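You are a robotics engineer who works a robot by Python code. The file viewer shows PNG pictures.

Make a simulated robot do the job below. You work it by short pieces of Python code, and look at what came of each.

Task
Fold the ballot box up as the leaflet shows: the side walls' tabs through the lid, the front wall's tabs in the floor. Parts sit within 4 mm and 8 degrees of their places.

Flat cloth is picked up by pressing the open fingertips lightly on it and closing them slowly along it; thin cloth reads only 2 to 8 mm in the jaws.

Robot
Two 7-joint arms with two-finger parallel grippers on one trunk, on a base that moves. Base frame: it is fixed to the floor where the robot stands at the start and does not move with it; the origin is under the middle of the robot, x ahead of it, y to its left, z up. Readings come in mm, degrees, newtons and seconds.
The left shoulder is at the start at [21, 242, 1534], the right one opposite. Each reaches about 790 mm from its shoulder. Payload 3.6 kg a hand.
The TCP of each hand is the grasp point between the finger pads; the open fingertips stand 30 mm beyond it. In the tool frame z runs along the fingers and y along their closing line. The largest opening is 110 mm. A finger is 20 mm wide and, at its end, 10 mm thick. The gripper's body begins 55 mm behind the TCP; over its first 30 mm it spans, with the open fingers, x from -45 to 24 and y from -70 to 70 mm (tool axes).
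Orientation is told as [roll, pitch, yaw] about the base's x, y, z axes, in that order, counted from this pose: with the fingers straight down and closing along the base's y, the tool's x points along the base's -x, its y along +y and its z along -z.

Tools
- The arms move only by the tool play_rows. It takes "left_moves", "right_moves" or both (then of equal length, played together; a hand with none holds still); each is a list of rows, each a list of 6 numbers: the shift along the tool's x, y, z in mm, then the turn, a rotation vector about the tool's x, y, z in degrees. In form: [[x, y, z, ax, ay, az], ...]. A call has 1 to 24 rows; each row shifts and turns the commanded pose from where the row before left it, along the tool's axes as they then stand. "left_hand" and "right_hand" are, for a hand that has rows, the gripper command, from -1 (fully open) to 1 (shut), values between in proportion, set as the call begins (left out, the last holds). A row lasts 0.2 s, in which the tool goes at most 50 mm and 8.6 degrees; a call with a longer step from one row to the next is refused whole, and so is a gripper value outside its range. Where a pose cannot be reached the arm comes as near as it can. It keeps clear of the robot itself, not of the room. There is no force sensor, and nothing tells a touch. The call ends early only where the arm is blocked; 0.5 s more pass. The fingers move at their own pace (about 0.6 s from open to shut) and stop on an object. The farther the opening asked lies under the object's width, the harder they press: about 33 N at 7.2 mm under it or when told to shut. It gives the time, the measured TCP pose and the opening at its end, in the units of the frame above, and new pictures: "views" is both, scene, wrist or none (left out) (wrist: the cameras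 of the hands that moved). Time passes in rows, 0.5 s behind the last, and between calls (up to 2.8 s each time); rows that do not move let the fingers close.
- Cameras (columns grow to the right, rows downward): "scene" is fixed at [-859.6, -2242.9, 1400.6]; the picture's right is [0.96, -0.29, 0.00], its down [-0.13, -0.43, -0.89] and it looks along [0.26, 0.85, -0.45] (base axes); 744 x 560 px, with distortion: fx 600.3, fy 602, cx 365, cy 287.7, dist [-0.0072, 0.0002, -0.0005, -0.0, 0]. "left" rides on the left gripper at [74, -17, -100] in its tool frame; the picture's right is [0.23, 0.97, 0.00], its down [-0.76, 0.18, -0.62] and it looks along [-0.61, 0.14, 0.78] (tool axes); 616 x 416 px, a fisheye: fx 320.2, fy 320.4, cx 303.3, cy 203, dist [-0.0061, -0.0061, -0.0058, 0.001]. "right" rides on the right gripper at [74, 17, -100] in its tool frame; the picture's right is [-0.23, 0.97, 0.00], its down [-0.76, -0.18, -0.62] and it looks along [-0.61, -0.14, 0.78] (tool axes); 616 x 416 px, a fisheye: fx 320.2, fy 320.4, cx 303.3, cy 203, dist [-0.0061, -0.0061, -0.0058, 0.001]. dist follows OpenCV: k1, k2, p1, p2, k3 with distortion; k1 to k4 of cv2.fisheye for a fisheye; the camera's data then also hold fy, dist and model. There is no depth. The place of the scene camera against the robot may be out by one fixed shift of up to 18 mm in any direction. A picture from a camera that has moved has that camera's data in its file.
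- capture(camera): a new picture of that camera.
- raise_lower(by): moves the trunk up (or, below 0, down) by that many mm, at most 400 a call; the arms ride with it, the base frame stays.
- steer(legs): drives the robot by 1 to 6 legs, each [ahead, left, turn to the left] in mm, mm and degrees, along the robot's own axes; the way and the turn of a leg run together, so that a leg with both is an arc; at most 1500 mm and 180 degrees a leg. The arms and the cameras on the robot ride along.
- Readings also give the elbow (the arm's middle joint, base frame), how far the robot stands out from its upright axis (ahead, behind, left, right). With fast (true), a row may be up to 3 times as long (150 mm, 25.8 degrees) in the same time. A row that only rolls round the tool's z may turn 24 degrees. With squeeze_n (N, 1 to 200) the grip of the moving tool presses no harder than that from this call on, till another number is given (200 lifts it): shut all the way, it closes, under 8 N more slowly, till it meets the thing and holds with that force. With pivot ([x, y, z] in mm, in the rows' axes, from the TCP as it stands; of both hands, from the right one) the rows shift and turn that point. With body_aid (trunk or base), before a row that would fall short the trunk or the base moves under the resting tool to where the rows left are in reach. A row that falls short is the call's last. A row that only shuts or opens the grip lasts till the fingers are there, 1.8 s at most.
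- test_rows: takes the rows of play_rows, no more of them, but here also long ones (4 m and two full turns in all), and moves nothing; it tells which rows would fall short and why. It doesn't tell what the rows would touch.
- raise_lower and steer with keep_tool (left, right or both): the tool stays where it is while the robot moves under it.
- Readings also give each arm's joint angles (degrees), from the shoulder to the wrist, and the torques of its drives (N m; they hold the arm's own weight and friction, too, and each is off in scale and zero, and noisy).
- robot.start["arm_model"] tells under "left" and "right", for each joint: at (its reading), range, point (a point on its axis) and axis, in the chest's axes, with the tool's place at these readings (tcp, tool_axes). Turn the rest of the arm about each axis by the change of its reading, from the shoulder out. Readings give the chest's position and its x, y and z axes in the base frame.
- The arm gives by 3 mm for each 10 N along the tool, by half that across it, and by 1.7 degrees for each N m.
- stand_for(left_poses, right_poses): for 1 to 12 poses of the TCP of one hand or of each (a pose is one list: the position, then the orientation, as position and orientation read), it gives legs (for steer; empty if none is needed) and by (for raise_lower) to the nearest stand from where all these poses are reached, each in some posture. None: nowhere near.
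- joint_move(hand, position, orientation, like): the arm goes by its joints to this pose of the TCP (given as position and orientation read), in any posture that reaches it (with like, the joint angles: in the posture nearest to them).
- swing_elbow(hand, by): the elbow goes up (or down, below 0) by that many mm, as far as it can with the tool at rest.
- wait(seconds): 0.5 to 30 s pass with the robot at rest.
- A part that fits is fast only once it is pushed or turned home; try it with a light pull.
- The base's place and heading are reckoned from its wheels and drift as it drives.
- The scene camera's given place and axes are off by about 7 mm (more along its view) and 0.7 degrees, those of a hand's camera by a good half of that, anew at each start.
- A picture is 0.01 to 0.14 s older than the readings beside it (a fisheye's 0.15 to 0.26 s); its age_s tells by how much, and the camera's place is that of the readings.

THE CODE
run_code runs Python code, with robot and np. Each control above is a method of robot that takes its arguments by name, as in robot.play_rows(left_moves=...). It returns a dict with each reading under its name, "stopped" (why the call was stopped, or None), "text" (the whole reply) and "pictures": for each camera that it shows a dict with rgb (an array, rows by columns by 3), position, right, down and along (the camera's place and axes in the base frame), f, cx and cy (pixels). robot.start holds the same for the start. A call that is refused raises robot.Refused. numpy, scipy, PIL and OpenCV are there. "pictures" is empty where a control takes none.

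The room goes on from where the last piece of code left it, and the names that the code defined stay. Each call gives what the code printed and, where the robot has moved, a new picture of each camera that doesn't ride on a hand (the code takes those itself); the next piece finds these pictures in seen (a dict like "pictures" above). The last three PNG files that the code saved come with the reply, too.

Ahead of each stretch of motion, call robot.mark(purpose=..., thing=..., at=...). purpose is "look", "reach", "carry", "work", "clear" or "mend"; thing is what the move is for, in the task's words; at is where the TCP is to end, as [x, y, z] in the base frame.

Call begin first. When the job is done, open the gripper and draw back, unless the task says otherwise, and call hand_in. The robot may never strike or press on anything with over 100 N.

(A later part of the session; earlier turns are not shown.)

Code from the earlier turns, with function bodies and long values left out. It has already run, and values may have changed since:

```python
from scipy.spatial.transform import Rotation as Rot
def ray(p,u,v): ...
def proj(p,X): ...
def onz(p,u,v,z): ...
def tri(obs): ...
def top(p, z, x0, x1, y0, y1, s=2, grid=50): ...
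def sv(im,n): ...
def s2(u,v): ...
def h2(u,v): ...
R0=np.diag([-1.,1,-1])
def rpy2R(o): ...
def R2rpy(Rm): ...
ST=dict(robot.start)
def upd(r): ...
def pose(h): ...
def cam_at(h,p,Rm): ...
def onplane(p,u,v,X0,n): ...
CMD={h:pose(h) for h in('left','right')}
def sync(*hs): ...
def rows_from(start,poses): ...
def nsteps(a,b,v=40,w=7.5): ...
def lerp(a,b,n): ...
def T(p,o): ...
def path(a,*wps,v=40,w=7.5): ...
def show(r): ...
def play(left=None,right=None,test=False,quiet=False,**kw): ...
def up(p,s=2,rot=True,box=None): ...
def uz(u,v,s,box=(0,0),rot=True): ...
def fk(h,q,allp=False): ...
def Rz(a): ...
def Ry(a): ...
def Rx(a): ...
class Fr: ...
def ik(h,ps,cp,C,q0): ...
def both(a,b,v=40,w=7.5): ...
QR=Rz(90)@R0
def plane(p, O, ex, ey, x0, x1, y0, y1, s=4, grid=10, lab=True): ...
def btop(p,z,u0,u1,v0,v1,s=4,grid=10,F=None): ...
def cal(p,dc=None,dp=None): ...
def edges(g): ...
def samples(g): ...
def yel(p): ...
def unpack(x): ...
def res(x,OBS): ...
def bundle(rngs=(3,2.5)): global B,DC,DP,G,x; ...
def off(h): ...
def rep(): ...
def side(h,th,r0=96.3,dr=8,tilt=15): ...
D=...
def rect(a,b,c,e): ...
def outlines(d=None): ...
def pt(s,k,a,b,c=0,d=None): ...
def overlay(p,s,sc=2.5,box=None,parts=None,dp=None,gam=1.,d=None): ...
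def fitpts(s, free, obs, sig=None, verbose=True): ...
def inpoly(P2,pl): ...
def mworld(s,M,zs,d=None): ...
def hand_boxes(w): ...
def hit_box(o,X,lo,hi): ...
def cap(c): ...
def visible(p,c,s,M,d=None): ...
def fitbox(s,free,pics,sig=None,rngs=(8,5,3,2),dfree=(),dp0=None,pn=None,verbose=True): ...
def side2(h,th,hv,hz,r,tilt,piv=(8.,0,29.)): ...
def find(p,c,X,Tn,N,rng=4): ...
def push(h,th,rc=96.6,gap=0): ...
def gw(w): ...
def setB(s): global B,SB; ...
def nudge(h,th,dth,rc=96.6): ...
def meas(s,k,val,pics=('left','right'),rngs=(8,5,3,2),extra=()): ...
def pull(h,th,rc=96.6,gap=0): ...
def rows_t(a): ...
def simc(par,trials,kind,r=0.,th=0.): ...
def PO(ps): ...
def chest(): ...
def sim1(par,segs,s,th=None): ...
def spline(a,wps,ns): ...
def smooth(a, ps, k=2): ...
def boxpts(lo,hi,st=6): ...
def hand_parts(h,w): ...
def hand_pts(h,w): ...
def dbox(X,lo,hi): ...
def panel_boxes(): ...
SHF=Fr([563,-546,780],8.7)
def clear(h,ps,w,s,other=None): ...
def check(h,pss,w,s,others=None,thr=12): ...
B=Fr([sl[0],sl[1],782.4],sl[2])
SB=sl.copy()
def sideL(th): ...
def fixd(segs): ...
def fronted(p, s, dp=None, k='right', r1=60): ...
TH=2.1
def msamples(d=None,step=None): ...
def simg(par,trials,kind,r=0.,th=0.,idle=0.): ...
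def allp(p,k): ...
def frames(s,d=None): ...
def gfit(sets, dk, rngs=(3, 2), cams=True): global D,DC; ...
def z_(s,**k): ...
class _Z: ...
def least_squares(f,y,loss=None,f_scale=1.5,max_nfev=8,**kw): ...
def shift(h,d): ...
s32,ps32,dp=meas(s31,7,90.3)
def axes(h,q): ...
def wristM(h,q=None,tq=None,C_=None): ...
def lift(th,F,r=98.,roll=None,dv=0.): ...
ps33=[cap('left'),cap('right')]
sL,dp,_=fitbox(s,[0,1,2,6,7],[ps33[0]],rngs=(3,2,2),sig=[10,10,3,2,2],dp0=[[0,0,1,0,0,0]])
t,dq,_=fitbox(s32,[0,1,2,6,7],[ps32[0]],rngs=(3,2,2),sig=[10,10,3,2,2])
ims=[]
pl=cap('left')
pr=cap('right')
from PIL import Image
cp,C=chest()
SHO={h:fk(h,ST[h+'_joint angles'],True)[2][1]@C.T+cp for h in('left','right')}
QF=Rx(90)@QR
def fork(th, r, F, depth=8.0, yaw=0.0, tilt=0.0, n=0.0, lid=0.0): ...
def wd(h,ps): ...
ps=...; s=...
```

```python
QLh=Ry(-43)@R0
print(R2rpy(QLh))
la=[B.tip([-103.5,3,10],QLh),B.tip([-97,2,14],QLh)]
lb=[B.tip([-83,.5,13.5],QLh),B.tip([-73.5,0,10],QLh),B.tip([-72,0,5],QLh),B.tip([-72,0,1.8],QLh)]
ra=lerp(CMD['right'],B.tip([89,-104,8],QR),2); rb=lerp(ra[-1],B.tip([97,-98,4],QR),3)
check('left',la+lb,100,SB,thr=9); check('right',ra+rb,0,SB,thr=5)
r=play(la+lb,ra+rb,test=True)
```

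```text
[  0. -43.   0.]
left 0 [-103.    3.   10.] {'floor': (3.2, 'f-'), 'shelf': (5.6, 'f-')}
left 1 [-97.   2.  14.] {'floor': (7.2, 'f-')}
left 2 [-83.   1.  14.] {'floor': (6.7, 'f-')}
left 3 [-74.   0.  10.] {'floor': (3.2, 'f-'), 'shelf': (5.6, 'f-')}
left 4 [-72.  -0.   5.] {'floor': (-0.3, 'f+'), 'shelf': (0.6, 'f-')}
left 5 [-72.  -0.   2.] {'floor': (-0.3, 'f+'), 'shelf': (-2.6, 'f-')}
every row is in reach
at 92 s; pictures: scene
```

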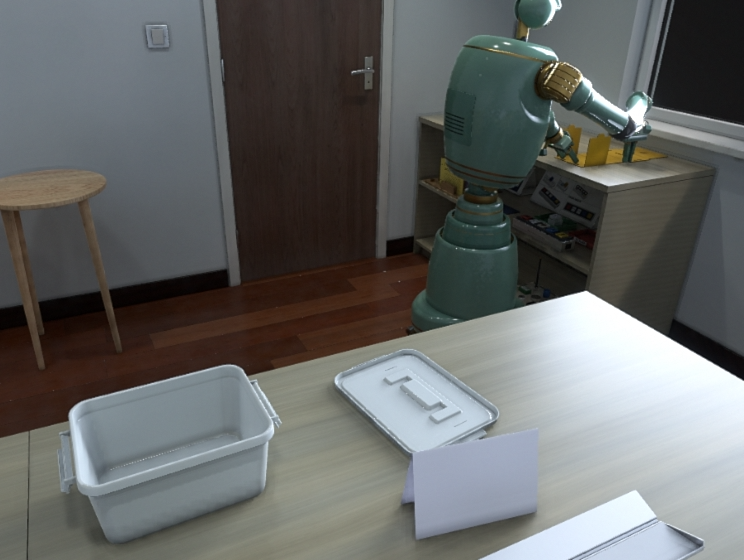

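```python
robot.mark(purpose='reach',thing='ballot box floor (hold down) and back wall',at=lb[-1][0].round().tolist())
r=play(la,ra,quiet=True,right_hand=1,squeeze_n=200); rep()
r=play(lb,rb,quiet=True,left_hand=gw(100)); rep(); print(ST['t'],ST['chest position'])
pl=cap('left'); pr=cap('right')
sL2,dpl,_=fitbox(SB,[0,1,2,6,7],[pl],rngs=(5,3,2),sig=[5,5,1.5,2,2]); sR2,dpr,_=fitbox(SB,[0,1,2],[pr],rngs=(6,4,3,2),sig=[5,5,1.5])
sv(overlay(pl,sL2,2,dp=dpl[0]),'l.png'); sv(overlay(pr,sR2,2,dp=dpr[0]),'r.png')
```

```text
left tip [-97.74   2.04   9.82] [ -0.2  -42.9   -0.05] cmd [-97.   2.  14.] [  0. -43.  -0.] w 66.2 tq [7.72, -3.89, 4.09, 4.48, -0.62, -0.2, -0.1]
  right tip [  88.14 -103.78    8.4 ] [ 0.1   0.   90.25] cmd [  89. -104.    8.] [ 0.  0. 90.] w 0.0 tq [16.33, -0.58, 4.02, 4.0, -0.03, 0.0, 0.06]
  left tip [-72.5    0.33   7.01] [  0.   -43.7    0.35] cmd [-72.   -0.    1.8] [  0. -43.  -0.] w 100.0 tq [2.5, 0.22, 0.53, -0.76, 2.08, 1.35, 0.01]
  right tip [ 94.63 -97.28   5.9 ] [ 0.1   0.   90.25] cmd [ 97. -98.   4.] [ 0.  0. 90.] w 0.0 tq [16.56, -0.69, 3.71, 4.01, -0.07, 0.02, 0.04]
93.6 [281.5, -296.6, 1133.1]
state [ 733.59 -234.34    6.51  782.4     0.      0.     89.88   88.66    0.
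    0.      0.  ] sd [1.18 1.32 0.38 0.25 0.2 ] med 0.22 {}
   left dp [-0.09  0.08  1.11 -0.01  0.35  0.02] {'floor': 93, 'left': 24, 'right': 15, 'back': 34, 'lid': 79, 'front': 37}
state [ 732.91 -233.85    6.57  782.4     0.      0.     89.77   88.86    0.
    0.      0.  ] sd [1.29 1.35 0.38] med 0.13 {}
   right dp [-0.05  0.06  0.68  0.05  0.17 -0.  ] {'floor': 0, 'left': 0, 'right': 10, 'back': 24, 'lid': 68, 'front': 57}
at 94 s; pictures: scene, l.png, r.png
```

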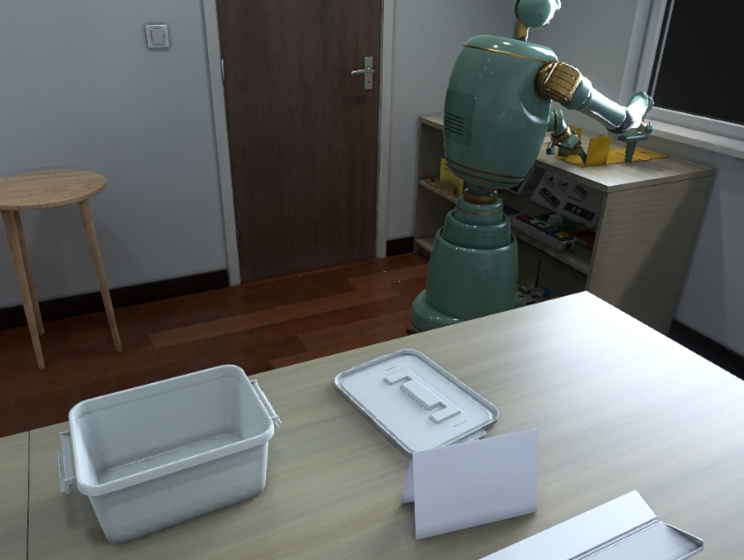

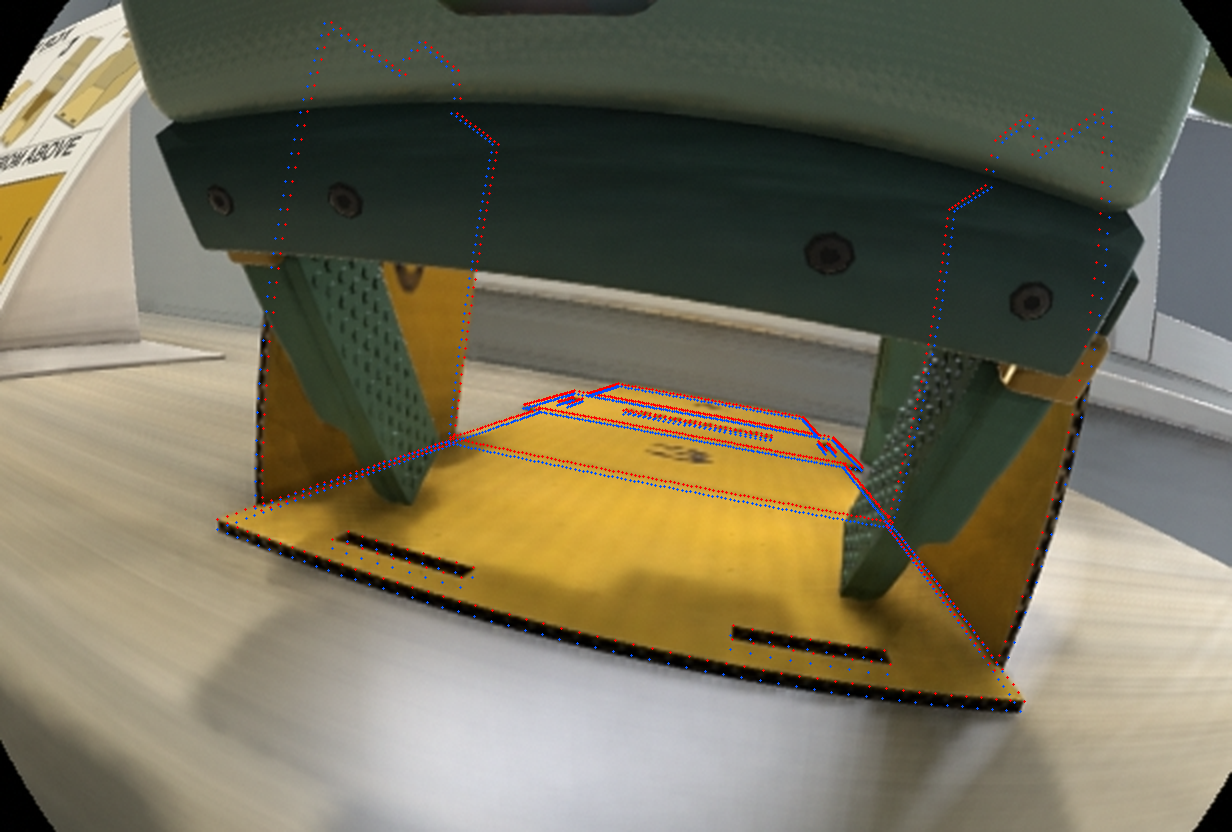

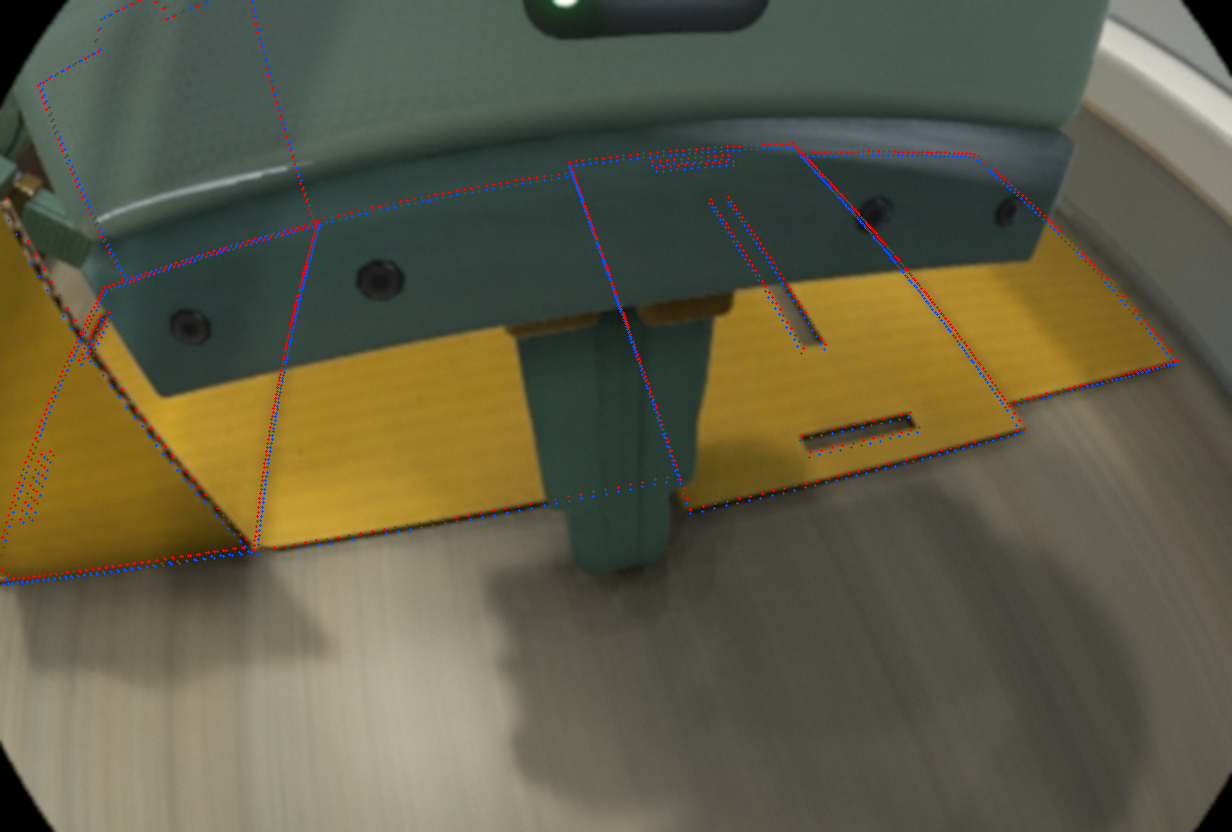

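```python
BR=Fr([sR2[0],sR2[1],782.4],sR2[2]); setB(sR2)
pr_c=pose('right')[0]+dpr[0][:3]-CMD['right'][0]; OR=B.R.T@pr_c; print('true-cmd',OR)
def RT(p,Q=QR): return B.tip(np.array(p,float)-OR,Q)
ra=[RT([97,-94.5,0]),RT([97.5,-93,-3.4]),RT([97.5,-90.3,-3.6]),RT([97.5,-87.6,-3.4])]
play(None,ra,test=True)
robot.mark(purpose='work',thing='back wall',at=ra[-1][0].round().tolist())
r=play(None,ra,quiet=True); rep(); print(ST['t'],ST['chest position'])
pl=cap('left'); pr=cap('right')
sL3,dpl,_=fitbox(sL2,[0,1,2,6,7],[pl],rngs=(5,3,2),sig=[5,5,1.5,2,2]); sR3,dpr3,_=fitbox(SB,[0,1,2],[pr],rngs=(8,6,4,3,2),sig=[5,5,1.5])
sv(overlay(pl,sL3,2,dp=dpl[0]),'l.png'); sv(overlay(pr,sR3,2,dp=dpr3[0]),'r.png'); sv(up(pr,7,box=(240,220,380,310)),'z.png')
```

```text
true-cmd [-2.37  0.79  2.58]
every row is in reach
  left tip [-73.37   1.5    7.08] [  0.1  -43.9    0.33] cmd [-72.85   1.11   1.8 ] [  0.   -43.    -0.01] w 100.0 tq [1.67, -1.16, 0.84, 0.04, 2.18, 1.4, -0.06]
  right tip [ 97.91 -90.4   -2.8 ] [ 0.    0.3  90.23] cmd [ 99.87 -88.39  -5.98] [ 0.  0. 90.] w 0.0 tq [14.13, -4.77, 2.64, 3.61, 0.79, 1.34, 0.0]
94.7 [281.8, -295.7, 1134.9]
state [ 733.21 -232.99    6.69  782.4     0.      0.     89.83   88.71    0.
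    0.      0.  ] sd [1.17 1.31 0.38 0.23 0.22] med 0.2 {}
   left dp [ 0.02 -0.08  0.49  0.04 -0.04 -0.03] {'floor': 93, 'left': 26, 'right': 14, 'back': 31, 'lid': 66, 'front': 27}
state [ 732.77 -233.74    6.5   782.4     0.      0.     89.77   88.86    0.
    0.      0.  ] sd [1.27 1.35 0.38] med 0.22 {}
   right dp [ 0.01 -0.01  1.04  0.1   0.11  0.01] {'floor': 0, 'left': 0, 'right': 23, 'back': 25, 'lid': 65, 'front': 58}
at 95 s; pictures: scene, l.png, r.png, z.png
```

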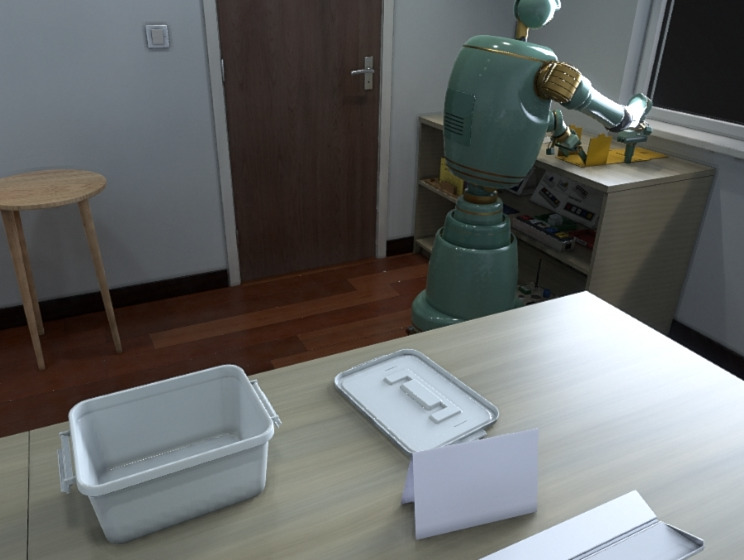

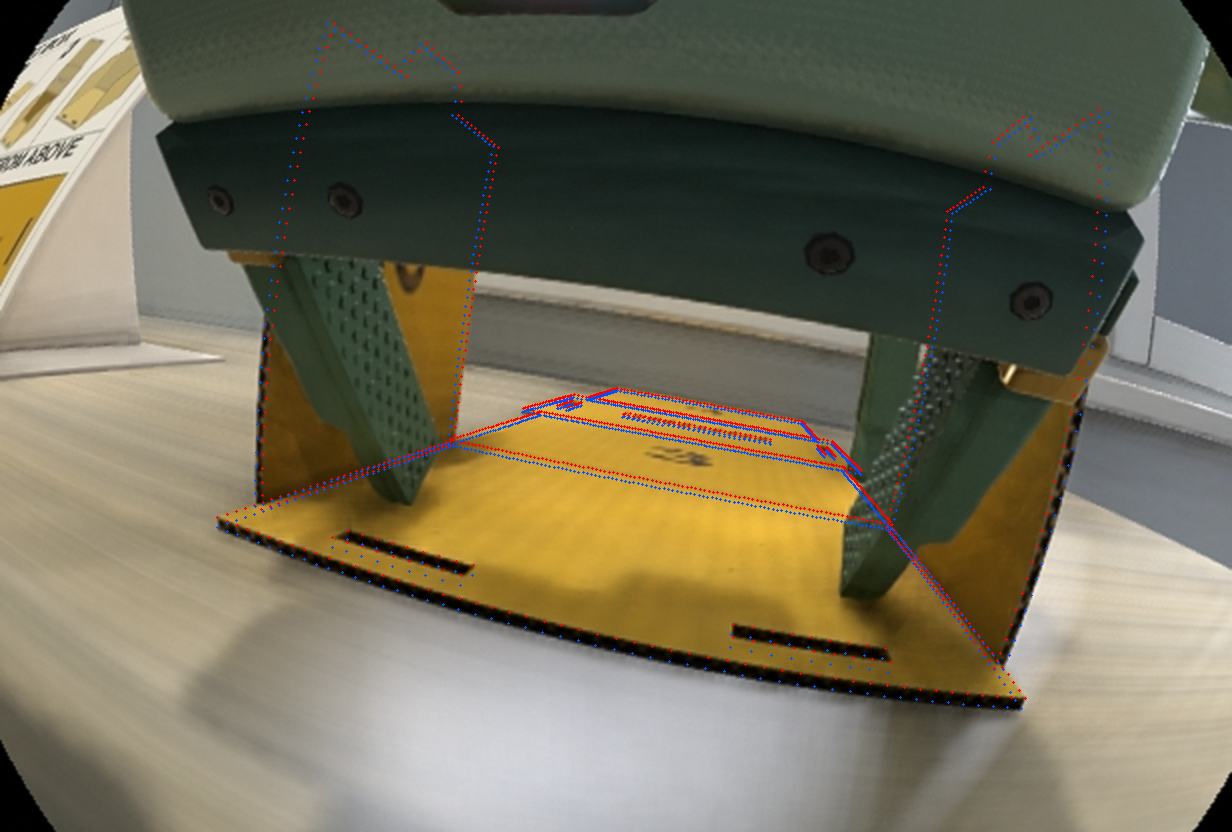

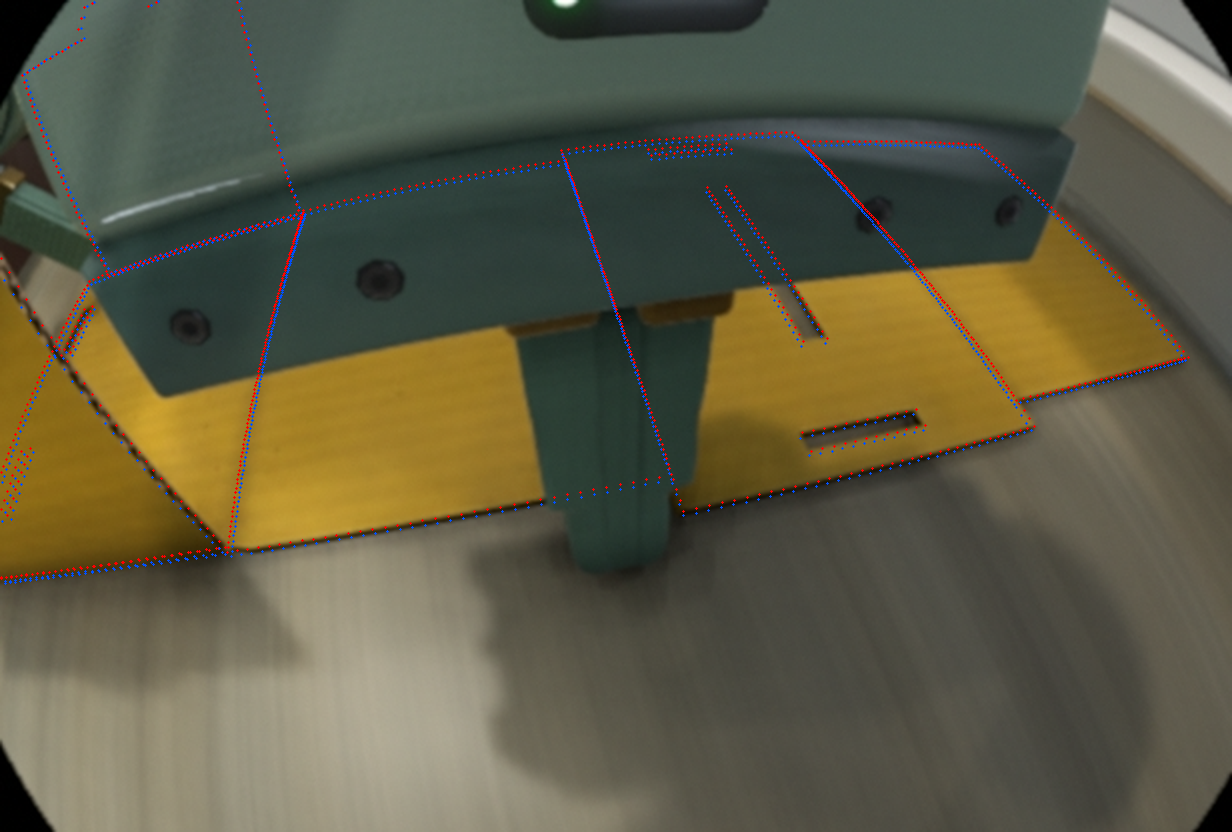

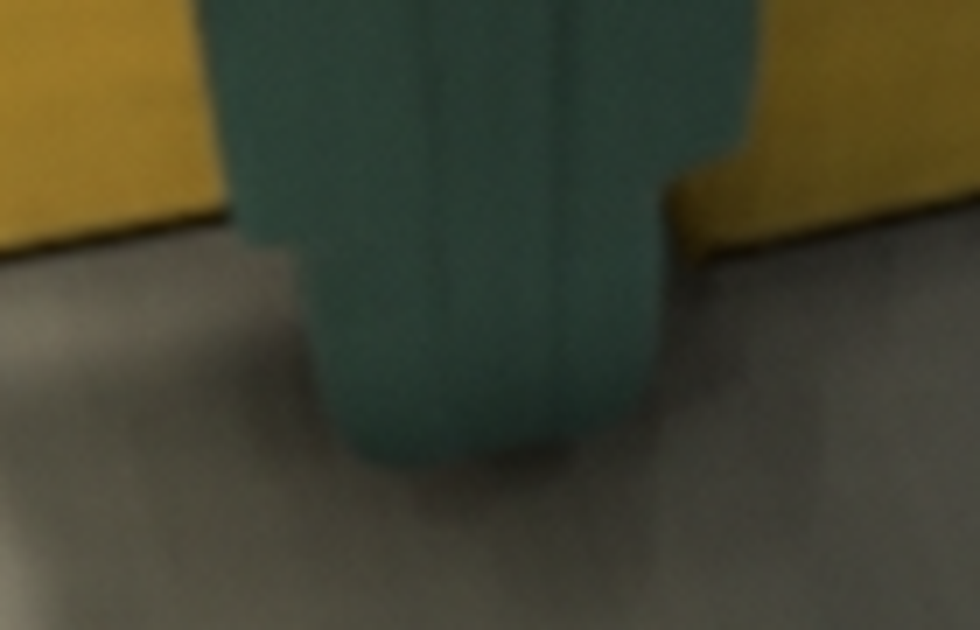

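```python
print(wristM('right'))
def LF(th,roll=33,dv=3.7,r=97.5,dr=0.):
    p,Q=lift(th,B,r=r,roll=roll,dv=dv); return (p-B.R@OR,Q)
ra=[LF(*a) for a in[(1.2,2),(2.6,8),(4.2,15),(6.2,22)]]
for ps in ra: print(B.inv(ps)[0].round(1))
S_=[np.r_[SB[:8],t,0,0] for t in(1.2,2.6,4.2,6.2)]
check('right',[(p+B.R@OR,Q) for p,Q in ra],0,np.array(S_),thr=4)
play(None,ra,test=True)
robot.mark(purpose='work',thing='back wall',at=ra[-1][0].round().tolist())
r=play(None,ra,quiet=True); rep(); print(ST['t'],ST['chest position'],wristM('right'))
pl=cap('left'); pr=cap('right')
sv(up(pl,2),'l.png'); sv(up(pr,2),'r.png')
```

```text
[ 1.42 -0.66  0.  ]
[ 99.9 -88.2  -2.8]
[ 99.9 -88.1  -1.5]
[ 99.9 -87.9   0.1]
[ 99.8 -87.5   2.3]
right 0 [ 98. -87.  -0.] {'back': (-0.2, 'f+'), 'shelf': (1.6, 'f+')}
right 1 [ 98. -87.   1.] {'back': (-0.2, 'f+'), 'shelf': (1.7, 'f+')}
right 2 [ 97. -87.   3.] {'back': (-0.2, 'f+'), 'shelf': (1.7, 'f+')}
right 3 [ 97. -87.   5.] {'back': (-0.2, 'f+'), 'shelf': (2.5, 'f+')}
every row is in reach
  left tip [-73.08   1.86   7.05] [  0.   -43.8    0.73] cmd [-72.85   1.11   1.8 ] [  0.   -43.    -0.01] w 100.0 tq [2.14, 0.23, 0.75, -0.1, 2.07, 1.25, -0.18]
  right tip [ 98.99 -86.86   2.37] [ -6.6  -22.    92.83] cmd [ 99.8  -87.5    2.31] [ -6.68 -21.86  92.5 ] w 0.0 tq [16.13, 0.19, 4.1, 4.19, 0.29, 0.19, 0.08]
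96.1 [282.5, -297.0, 1133.7] [ 0.26  0.14 -0.  ]
at 96 s; pictures: scene, l.png, r.png
```

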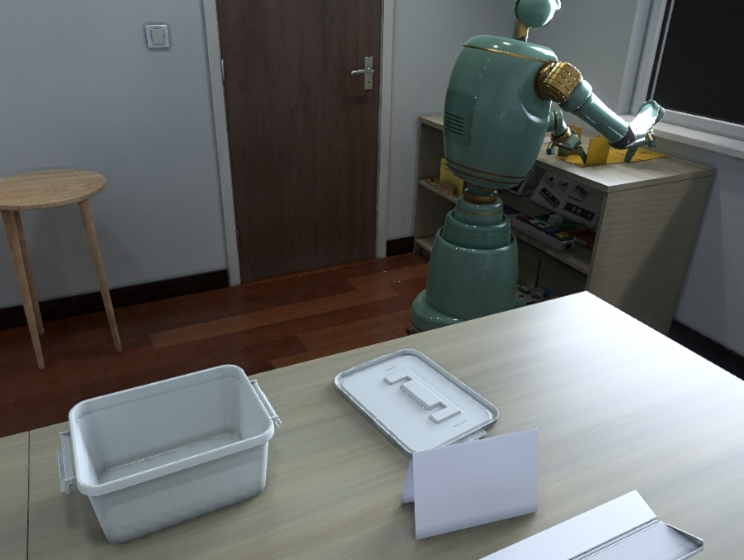

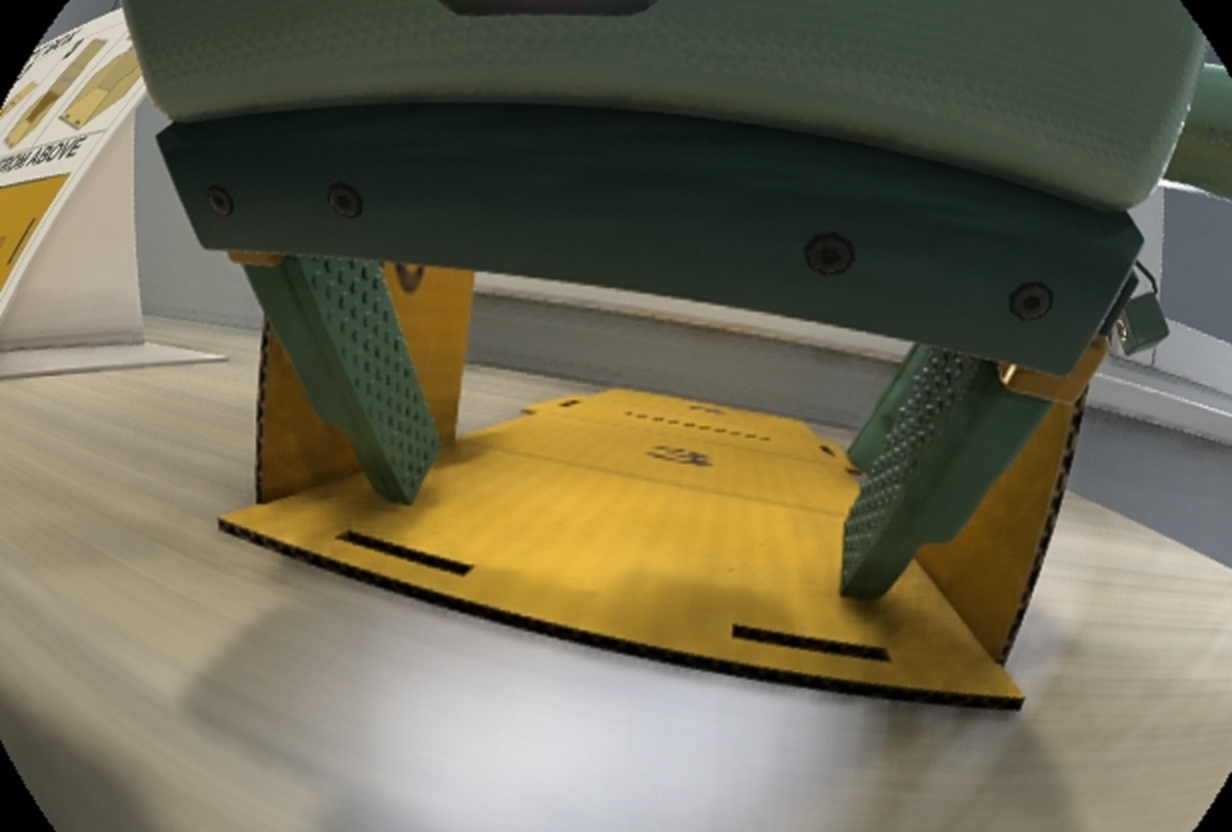

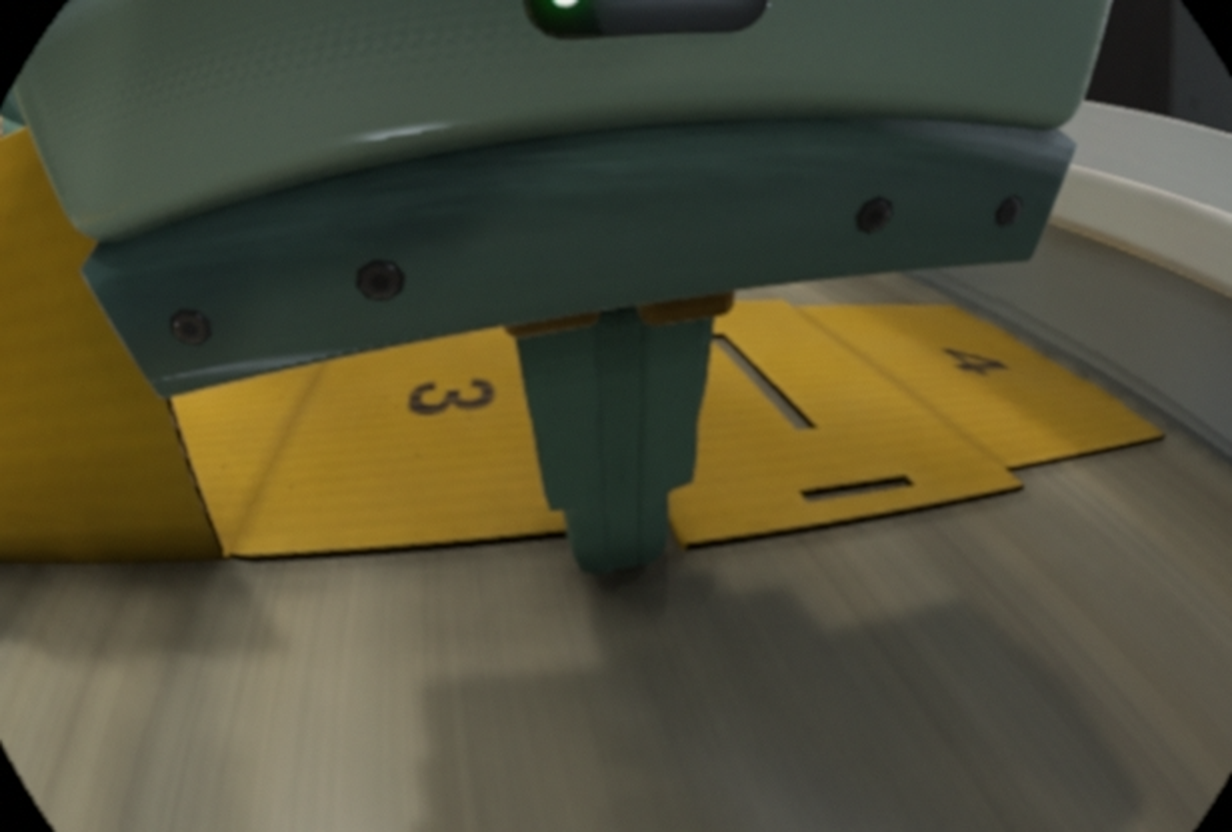

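```python
sL4,dpl4,_=fitbox(sL3,[0,1,2,6,7,8],[pl],rngs=(5,3,2),sig=[5,5,1.5,2,2,3]); sR4,dpr4,_=fitbox(SB,[0,1,2,8],[pr],rngs=(8,6,4,3,2),sig=[5,5,1.5,3])
sv(overlay(pr,sR4,2,dp=dpr4[0]),'r.png'); sv(up(pr,7,box=(240,230,380,320)),'z.png'); sv(up(pl,8,box=(380,160,500,310)),'zl.png')
F4=Fr([sR4[0],sR4[1],782.4],sR4[2]); p_,Q_=pose('right')
for c in[(-10,0,30),(10,0,30)]: print(F4.l(p_+dpr4[0][:3]+Q_@c))
```

```text
state [ 733.14 -232.76    7.01  782.4     0.      0.     89.85   88.67    0.
    0.      0.  ] sd [1.17 1.31 0.38 0.23 0.2  0.1 ] med 0.21 {}
   left dp [ 0.   -0.01  0.31  0.02 -0.15 -0.02] {'floor': 93, 'left': 26, 'right': 15, 'back': 33, 'lid': 64, 'front': 28}
state [ 733.68 -233.43    6.94  782.4     0.      0.     89.77   88.86   -0.13
    0.      0.  ] sd [1.32 1.49 0.39 0.28] med 0.34 {}
   right dp [-0.04 -0.02  0.99  0.    0.11 -0.01] {'floor': 0, 'left': 0, 'right': 0, 'back': 25, 'lid': 89, 'front': 100}
[ 97.16 -78.59   7.11]
[ 97.95 -97.12  -0.39]
at 96 s; pictures: r.png, z.png, zl.png
```

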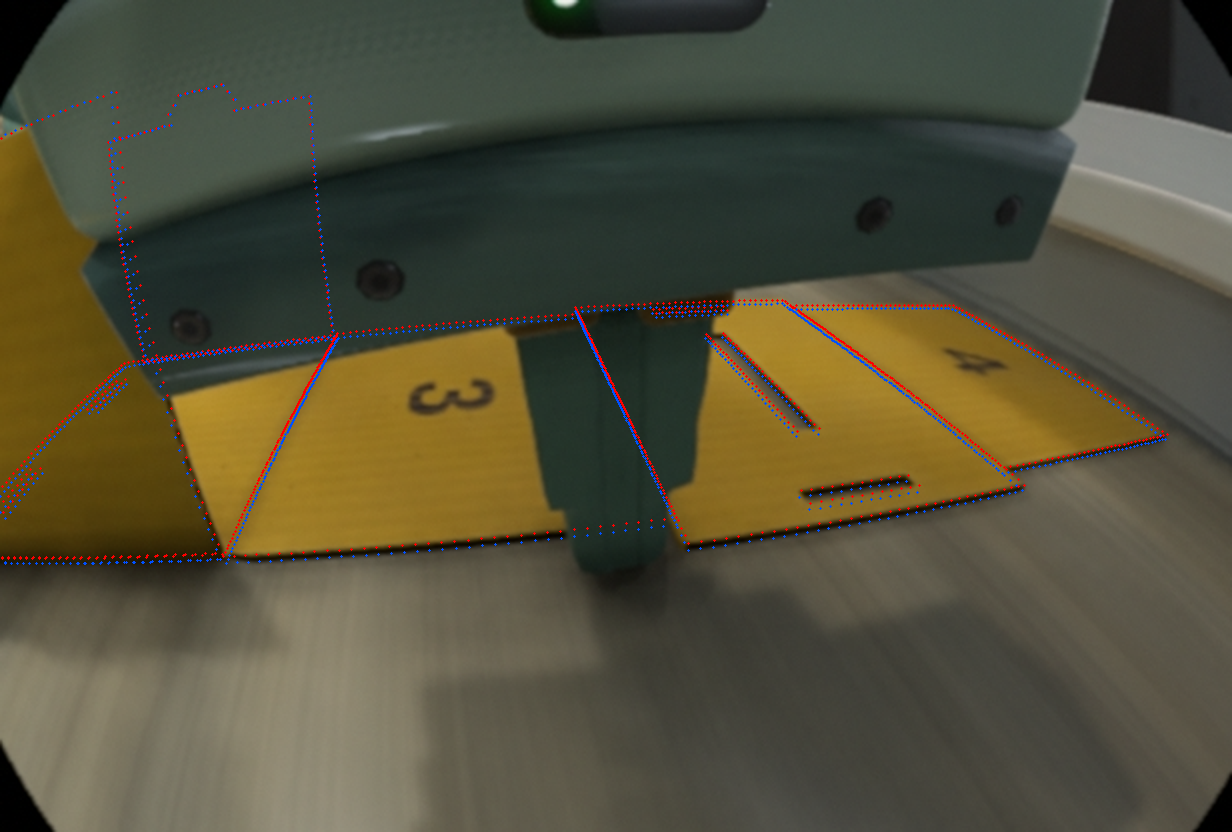

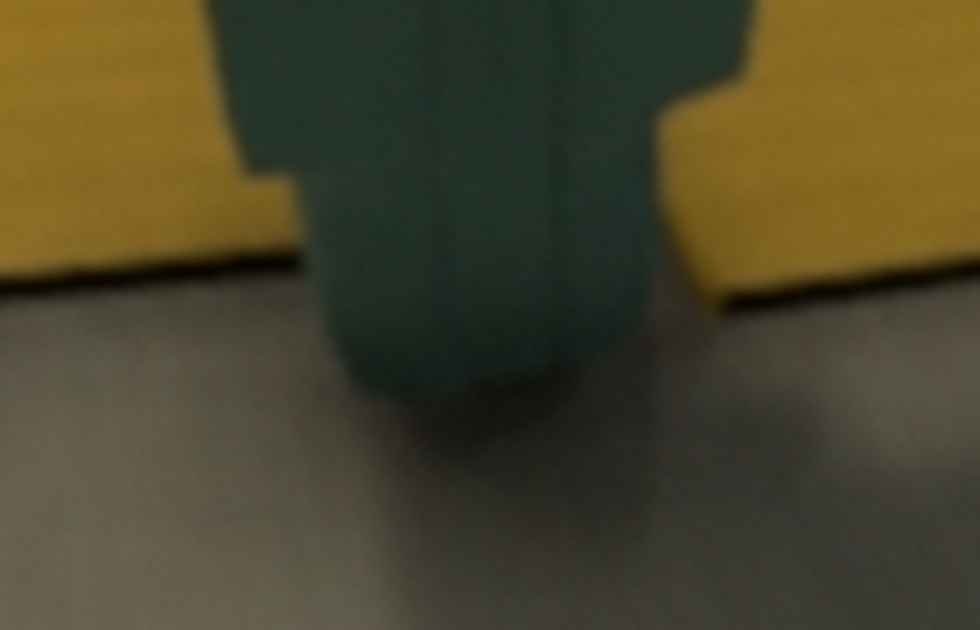

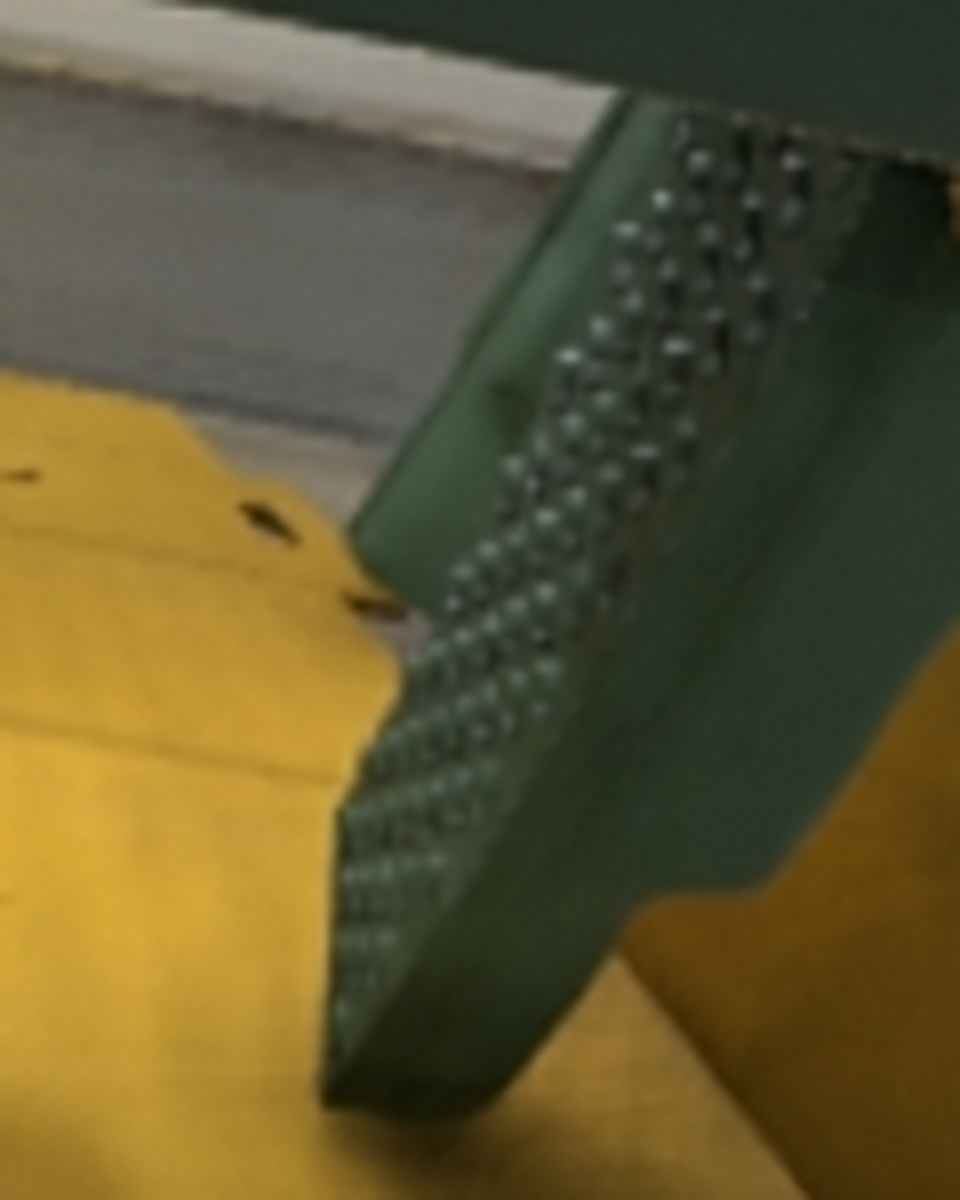

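```python
sA=sL4.copy(); sA[8]=0; setB(sA)
PF=np.array([D['uf'],0,-TH])
def tiltT(phi,du=0.,dz=0.):
    Rr=Ry(-phi); return Rr,PF-Rr@PF+[du,0,dz]
def tstate(phi,du=0.,dz=0.,back=0.,lid=0.,front=0.,s=None):
    s=(SB if s is None else s).copy(); Rr,t=tiltT(phi,du,dz); o=B.w(t); s[0],s[1],s[3]=o; s[5]=-phi; s[8:11]=back,lid,front; return s
def tpose(ps,phi,du=0.,dz=0.):
    Rr,t=tiltT(phi,du,dz); return (B.w(Rr@B.l(ps[0])+t),B.R@Rr@B.R.T@ps[1])
def lidgrip(s,r=207.,depth=25.,yaw=0.,n=0.,tilt=0.):
    o,Rl=frames(s)['lid']; Q=Rl@Rx(-tilt)@Rz(-yaw)@Ry(90)@QF
    return (o+Rl@[r-D['hb'],-D['al']+depth,n]-30*Q[:,2],Q)
QG=Ry(-15)@R0
gL=B.tip([-80,79.9,65],QG)
wp=[B.tip([-82,1,16],Ry(-42)@R0),B.tip([-108,10,45],Ry(-36)@R0),B.tip([-127,33,70],Ry(-29)@R0),B.tip([-127,64,80],Ry(-22)@R0),B.tip([-112,79,77],Ry(-17)@R0),B.tip([-91,79.9,69],QG),gL]
check('left',spline(CMD['left'],wp,[2]*7),45,SB,thr=9)
for phi,du in[(45,-25),(50,0),(45,0)]:
    tl=[tpose(gL,phi*f,du*f,0.7) for f in np.linspace(0,1,8)[1:]]
    print(phi,du,B.l(tl[-1][0]-190*tl[-1][1][:,2]).round()); play(wp+tl,None,test=True)
    for dr in(-3,-10,-20):
        s=tstate(phi,du,0.7,back=dr); ps=lidgrip(s); print('   ',dr,B.inv(ps)[0].round(),round(wd('right',ps)))
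```

```text
left 0 [-78.   1.   9.] {'floor': (2.1, 'f+'), 'shelf': (4.5, 'f+')}
45 -25 [-355.   80.  185.]
left hand would fall short: row 12, 13, 14 (row 12: the arm would meet the robot's body; short by 9.0 mm and 4.0 degrees; the last pose is in reach with the trunk moved by 150.0 mm; with body_aid the robot looks for a place from which the rows are in reach)
    -3 [ 93. -67. 223.] 542
    -10 [108. -67. 204.] 562
    -20 [126. -67. 172.] 588
50 0 [-345.   80.  166.]
left hand would fall short: row 12, 13, 14 (row 12: the arm would meet the robot's body; short by 6.0 mm and 4.0 degrees; the last pose is in reach with the trunk moved by 100.0 mm; with body_aid the robot looks for a place from which the rows are in reach)
    -3 [ 97. -67. 243.] 542
    -10 [115. -67. 225.] 563
    -20 [135. -67. 195.] 590
45 0 [-330.   80.  185.]
left hand would fall short: row 13, 14 (row 13: the arm would meet the robot's body; short by 11.0 mm and 6.0 degrees; the last pose is in reach with the trunk moved by 100.0 mm; with body_aid the robot looks for a place from which the rows are in reach)
    -3 [118. -67. 223.] 566
    -10 [133. -67. 204.] 586
    -20 [151. -67. 172.] 612
at 96 s; pictures: scene
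```

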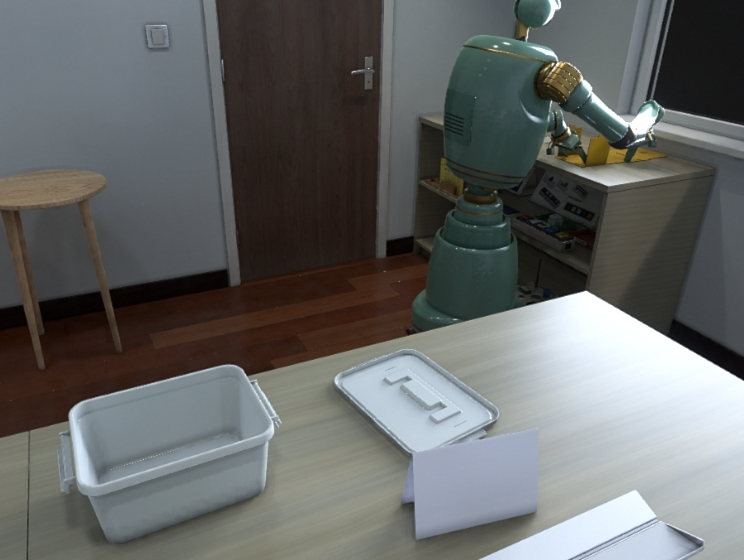

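```python
QG=Ry(0)@R0
gL=B.tip([-87,79.9,66],QG)
wp=[B.tip([-80,1,16],Ry(-41)@R0),B.tip([-100,8,42],Ry(-34)@R0),B.tip([-120,24,66],Ry(-27)@R0),B.tip([-130,48,80],Ry(-20)@R0),B.tip([-127,70,82],Ry(-13)@R0),B.tip([-113,79,78],Ry(-6.5)@R0),B.tip([-96,79.9,71],Ry(-1.5)@R0),gL]
check('left',spline(CMD['left'],wp,[2]*8),45,SB,thr=11)
for phi,du in[(35,-15),(35,-30),(40,0)]:
    tl=[tpose(gL,phi*f,du*f,0.7) for f in np.linspace(0,1,8)[1:]]
    print(phi,du,B.l(tl[-1][0]-190*tl[-1][1][:,2]).round()); play(wp+tl,None,test=True)
    for dr in(-3,-10,-20):
        s=tstate(phi,du,0.7,back=dr); ps=lidgrip(s,208,22,25); print('   ',dr,B.inv(ps)[0].round(),round(wd('right',ps)),{k:v for k,v in clear('right',ps,50,s).items() if v[0]<40})
s=tstate(35,-15,.7,back=-5); pre=lidgrip(s,208-19,22-41,25)
print(B.inv(pre)[0],np.degrees(np.linalg.norm(Rot.from_matrix(CMD['right'][1].T@pre[1]).as_rotvec())))
```

```text
left 0 [-77.   1.   9.] {'floor': (2.2, 'f+'), 'shelf': (4.6, 'f+')}
left 1 [-80.   1.  16.] {'floor': (9.4, 'f+')}
35 -15 [-273.   80.  254.]
every row is in reach
    -3 [139. -70. 179.] 540 {'lid': (23.9, 'f+'), 'front': (24.7, 'f-')}
    -10 [151. -70. 157.] 551 {'lid': (23.9, 'f-'), 'front': (24.7, 'f-')}
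    -20 [163. -70. 123.] 566 {'lid': (23.9, 'f+'), 'front': (24.7, 'f-'), 'shelf': (38.4, 'hous')}
35 -30 [-288.   80.  254.]
left hand would fall short: row 15 (row 15: joint 4 at its end (1 is at the shoulder); short by 11.0 mm and 4.0 degrees; the last pose is in reach with the trunk moved by 50.0 mm; with body_aid the robot looks for a place from which the rows are in reach)
    -3 [124. -70. 179.] 526 {'lid': (23.9, 'f+'), 'front': (24.7, 'f-')}
    -10 [136. -70. 157.] 538 {'lid': (23.9, 'f-'), 'front': (24.7, 'f-')}
    -20 [148. -70. 123.] 552 {'lid': (23.9, 'f+'), 'front': (24.7, 'f-'), 'shelf': (38.4, 'hous')}
40 0 [-280.   80.  241.]
every row is in reach
    -3 [137. -70. 202.] 536 {'lid': (23.9, 'f+'), 'front': (24.7, 'f-')}
    -10 [151. -70. 181.] 548 {'lid': (23.9, 'f+'), 'front': (24.7, 'f-')}
    -20 [166. -70. 148.] 563 {'lid': (23.9, 'f+'), 'front': (24.7, 'f-')}
[ 126.19 -110.51  163.37] 109.39385899030519
at 96 s; pictures: scene
```

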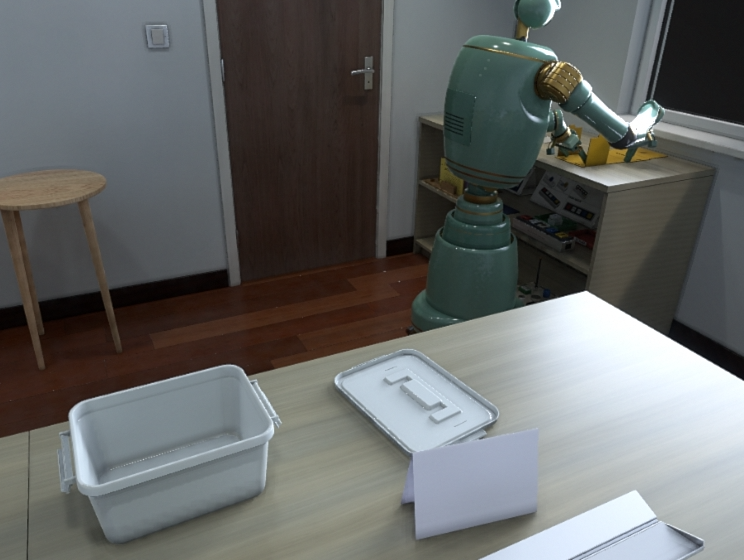

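```python
PHI,DU=35.,-8.
sT=tstate(PHI,DU,.7,back=-5); pre=lidgrip(sT,208-21,22-45,25)
r0=B.inv(CMD['right'])[0]; r1=B.inv(pre)[0]
rot=lerp(CMD['right'],pre,15)
fs=np.array([.06,.16,.28,.40,.51,.61,.70,.77,.83,.88,.92,.95,.975,.99,1])
vb=np.array([6,13,18,21,22,22,21,19,16,13,10,7,4,2,0])
RP=[B.tip(r0+(r1-r0)*f-[0,b,0],B.R.T@q[1]) for f,b,q in zip(fs,vb,rot)]
check('right',RP[:8],0,SB,thr=14); check('right',RP[8:],60,np.array([tstate(PHI*f,DU*f,.7) for f in(0,0,0.1,.3,.6,.9,1)]),thr=14)
play(None,RP,test=True)
OL=np.array([-.7,0,-1.]); la=[(p-B.R@OL,Q) for p,Q in wp]
robot.mark(purpose='mend',thing='left side wall (to tip the box so the back wall can be gripped)',at=la[-1][0].round().tolist())
r=play(la,RP[:8],quiet=True,left_hand=gw(36)); rep(); print(ST['t'],ST['chest position'])
pl=cap('left'); pr=cap('right')
sL5,dpl5,_=fitbox(sA,[0,1,2,6,7],[pl],rngs=(8,5,3,2),sig=[5,5,1.5,2,2]); sR5,dpr5,_=fitbox(sA,[0,1,2,6,7],[pr],rngs=(8,6,4,3,2),sig=[5,5,1.5,2,2])
sv(overlay(pl,sL5,2,dp=dpl5[0]),'l.png'); sv(overlay(pr,sR5,2,dp=dpr5[0]),'r.png')
```

```text
right 0 [101. -97.  12.] {'shelf': (9.2, 'f+')}
every row is in reach
  left tip [-87.45  79.86  66.2 ] [-0.1   0.2   0.09] cmd [-86.3  79.9  67. ] [0. 0. 0.] w 35.6 tq [12.7, 0.0, 7.35, 1.52, -0.07, 0.11, -0.04]
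  right tip [ 123.55 -126.69  126.38] [ 50.5  -52.1   29.29] cmd [ 123.94 -127.71  125.55] [ 50.79 -52.03  29.23] w 0.0 tq [16.86, 1.67, 3.01, 4.62, 0.96, 0.39, 0.01]
99.0 [283.3, -296.1, 1133.2]
state [ 732.99 -228.82    6.51  782.4     0.      0.     88.7    87.6     0.
    0.      0.  ] sd [1.24 1.35 0.39 0.13 0.26] med 0.23 {}
   left dp [ 0.01 -0.18  0.13  0.34  0.03  0.  ] {'floor': 93, 'left': 49, 'right': 42, 'back': 25, 'lid': 0, 'front': 0}
state [ 733.25 -228.3     6.3   782.4     0.      0.     89.36   88.67    0.
    0.      0.  ] sd [1.48 1.5  0.39 0.68 2.  ] med 0.38 {}
   right dp [-0.01 -0.19 -0.98 -0.19 -0.11  0.1 ] {'floor': 0, 'left': 21, 'right': 0, 'back': 4, 'lid': 142, 'front': 121}
at 99 s; pictures: scene, l.png, r.png
```

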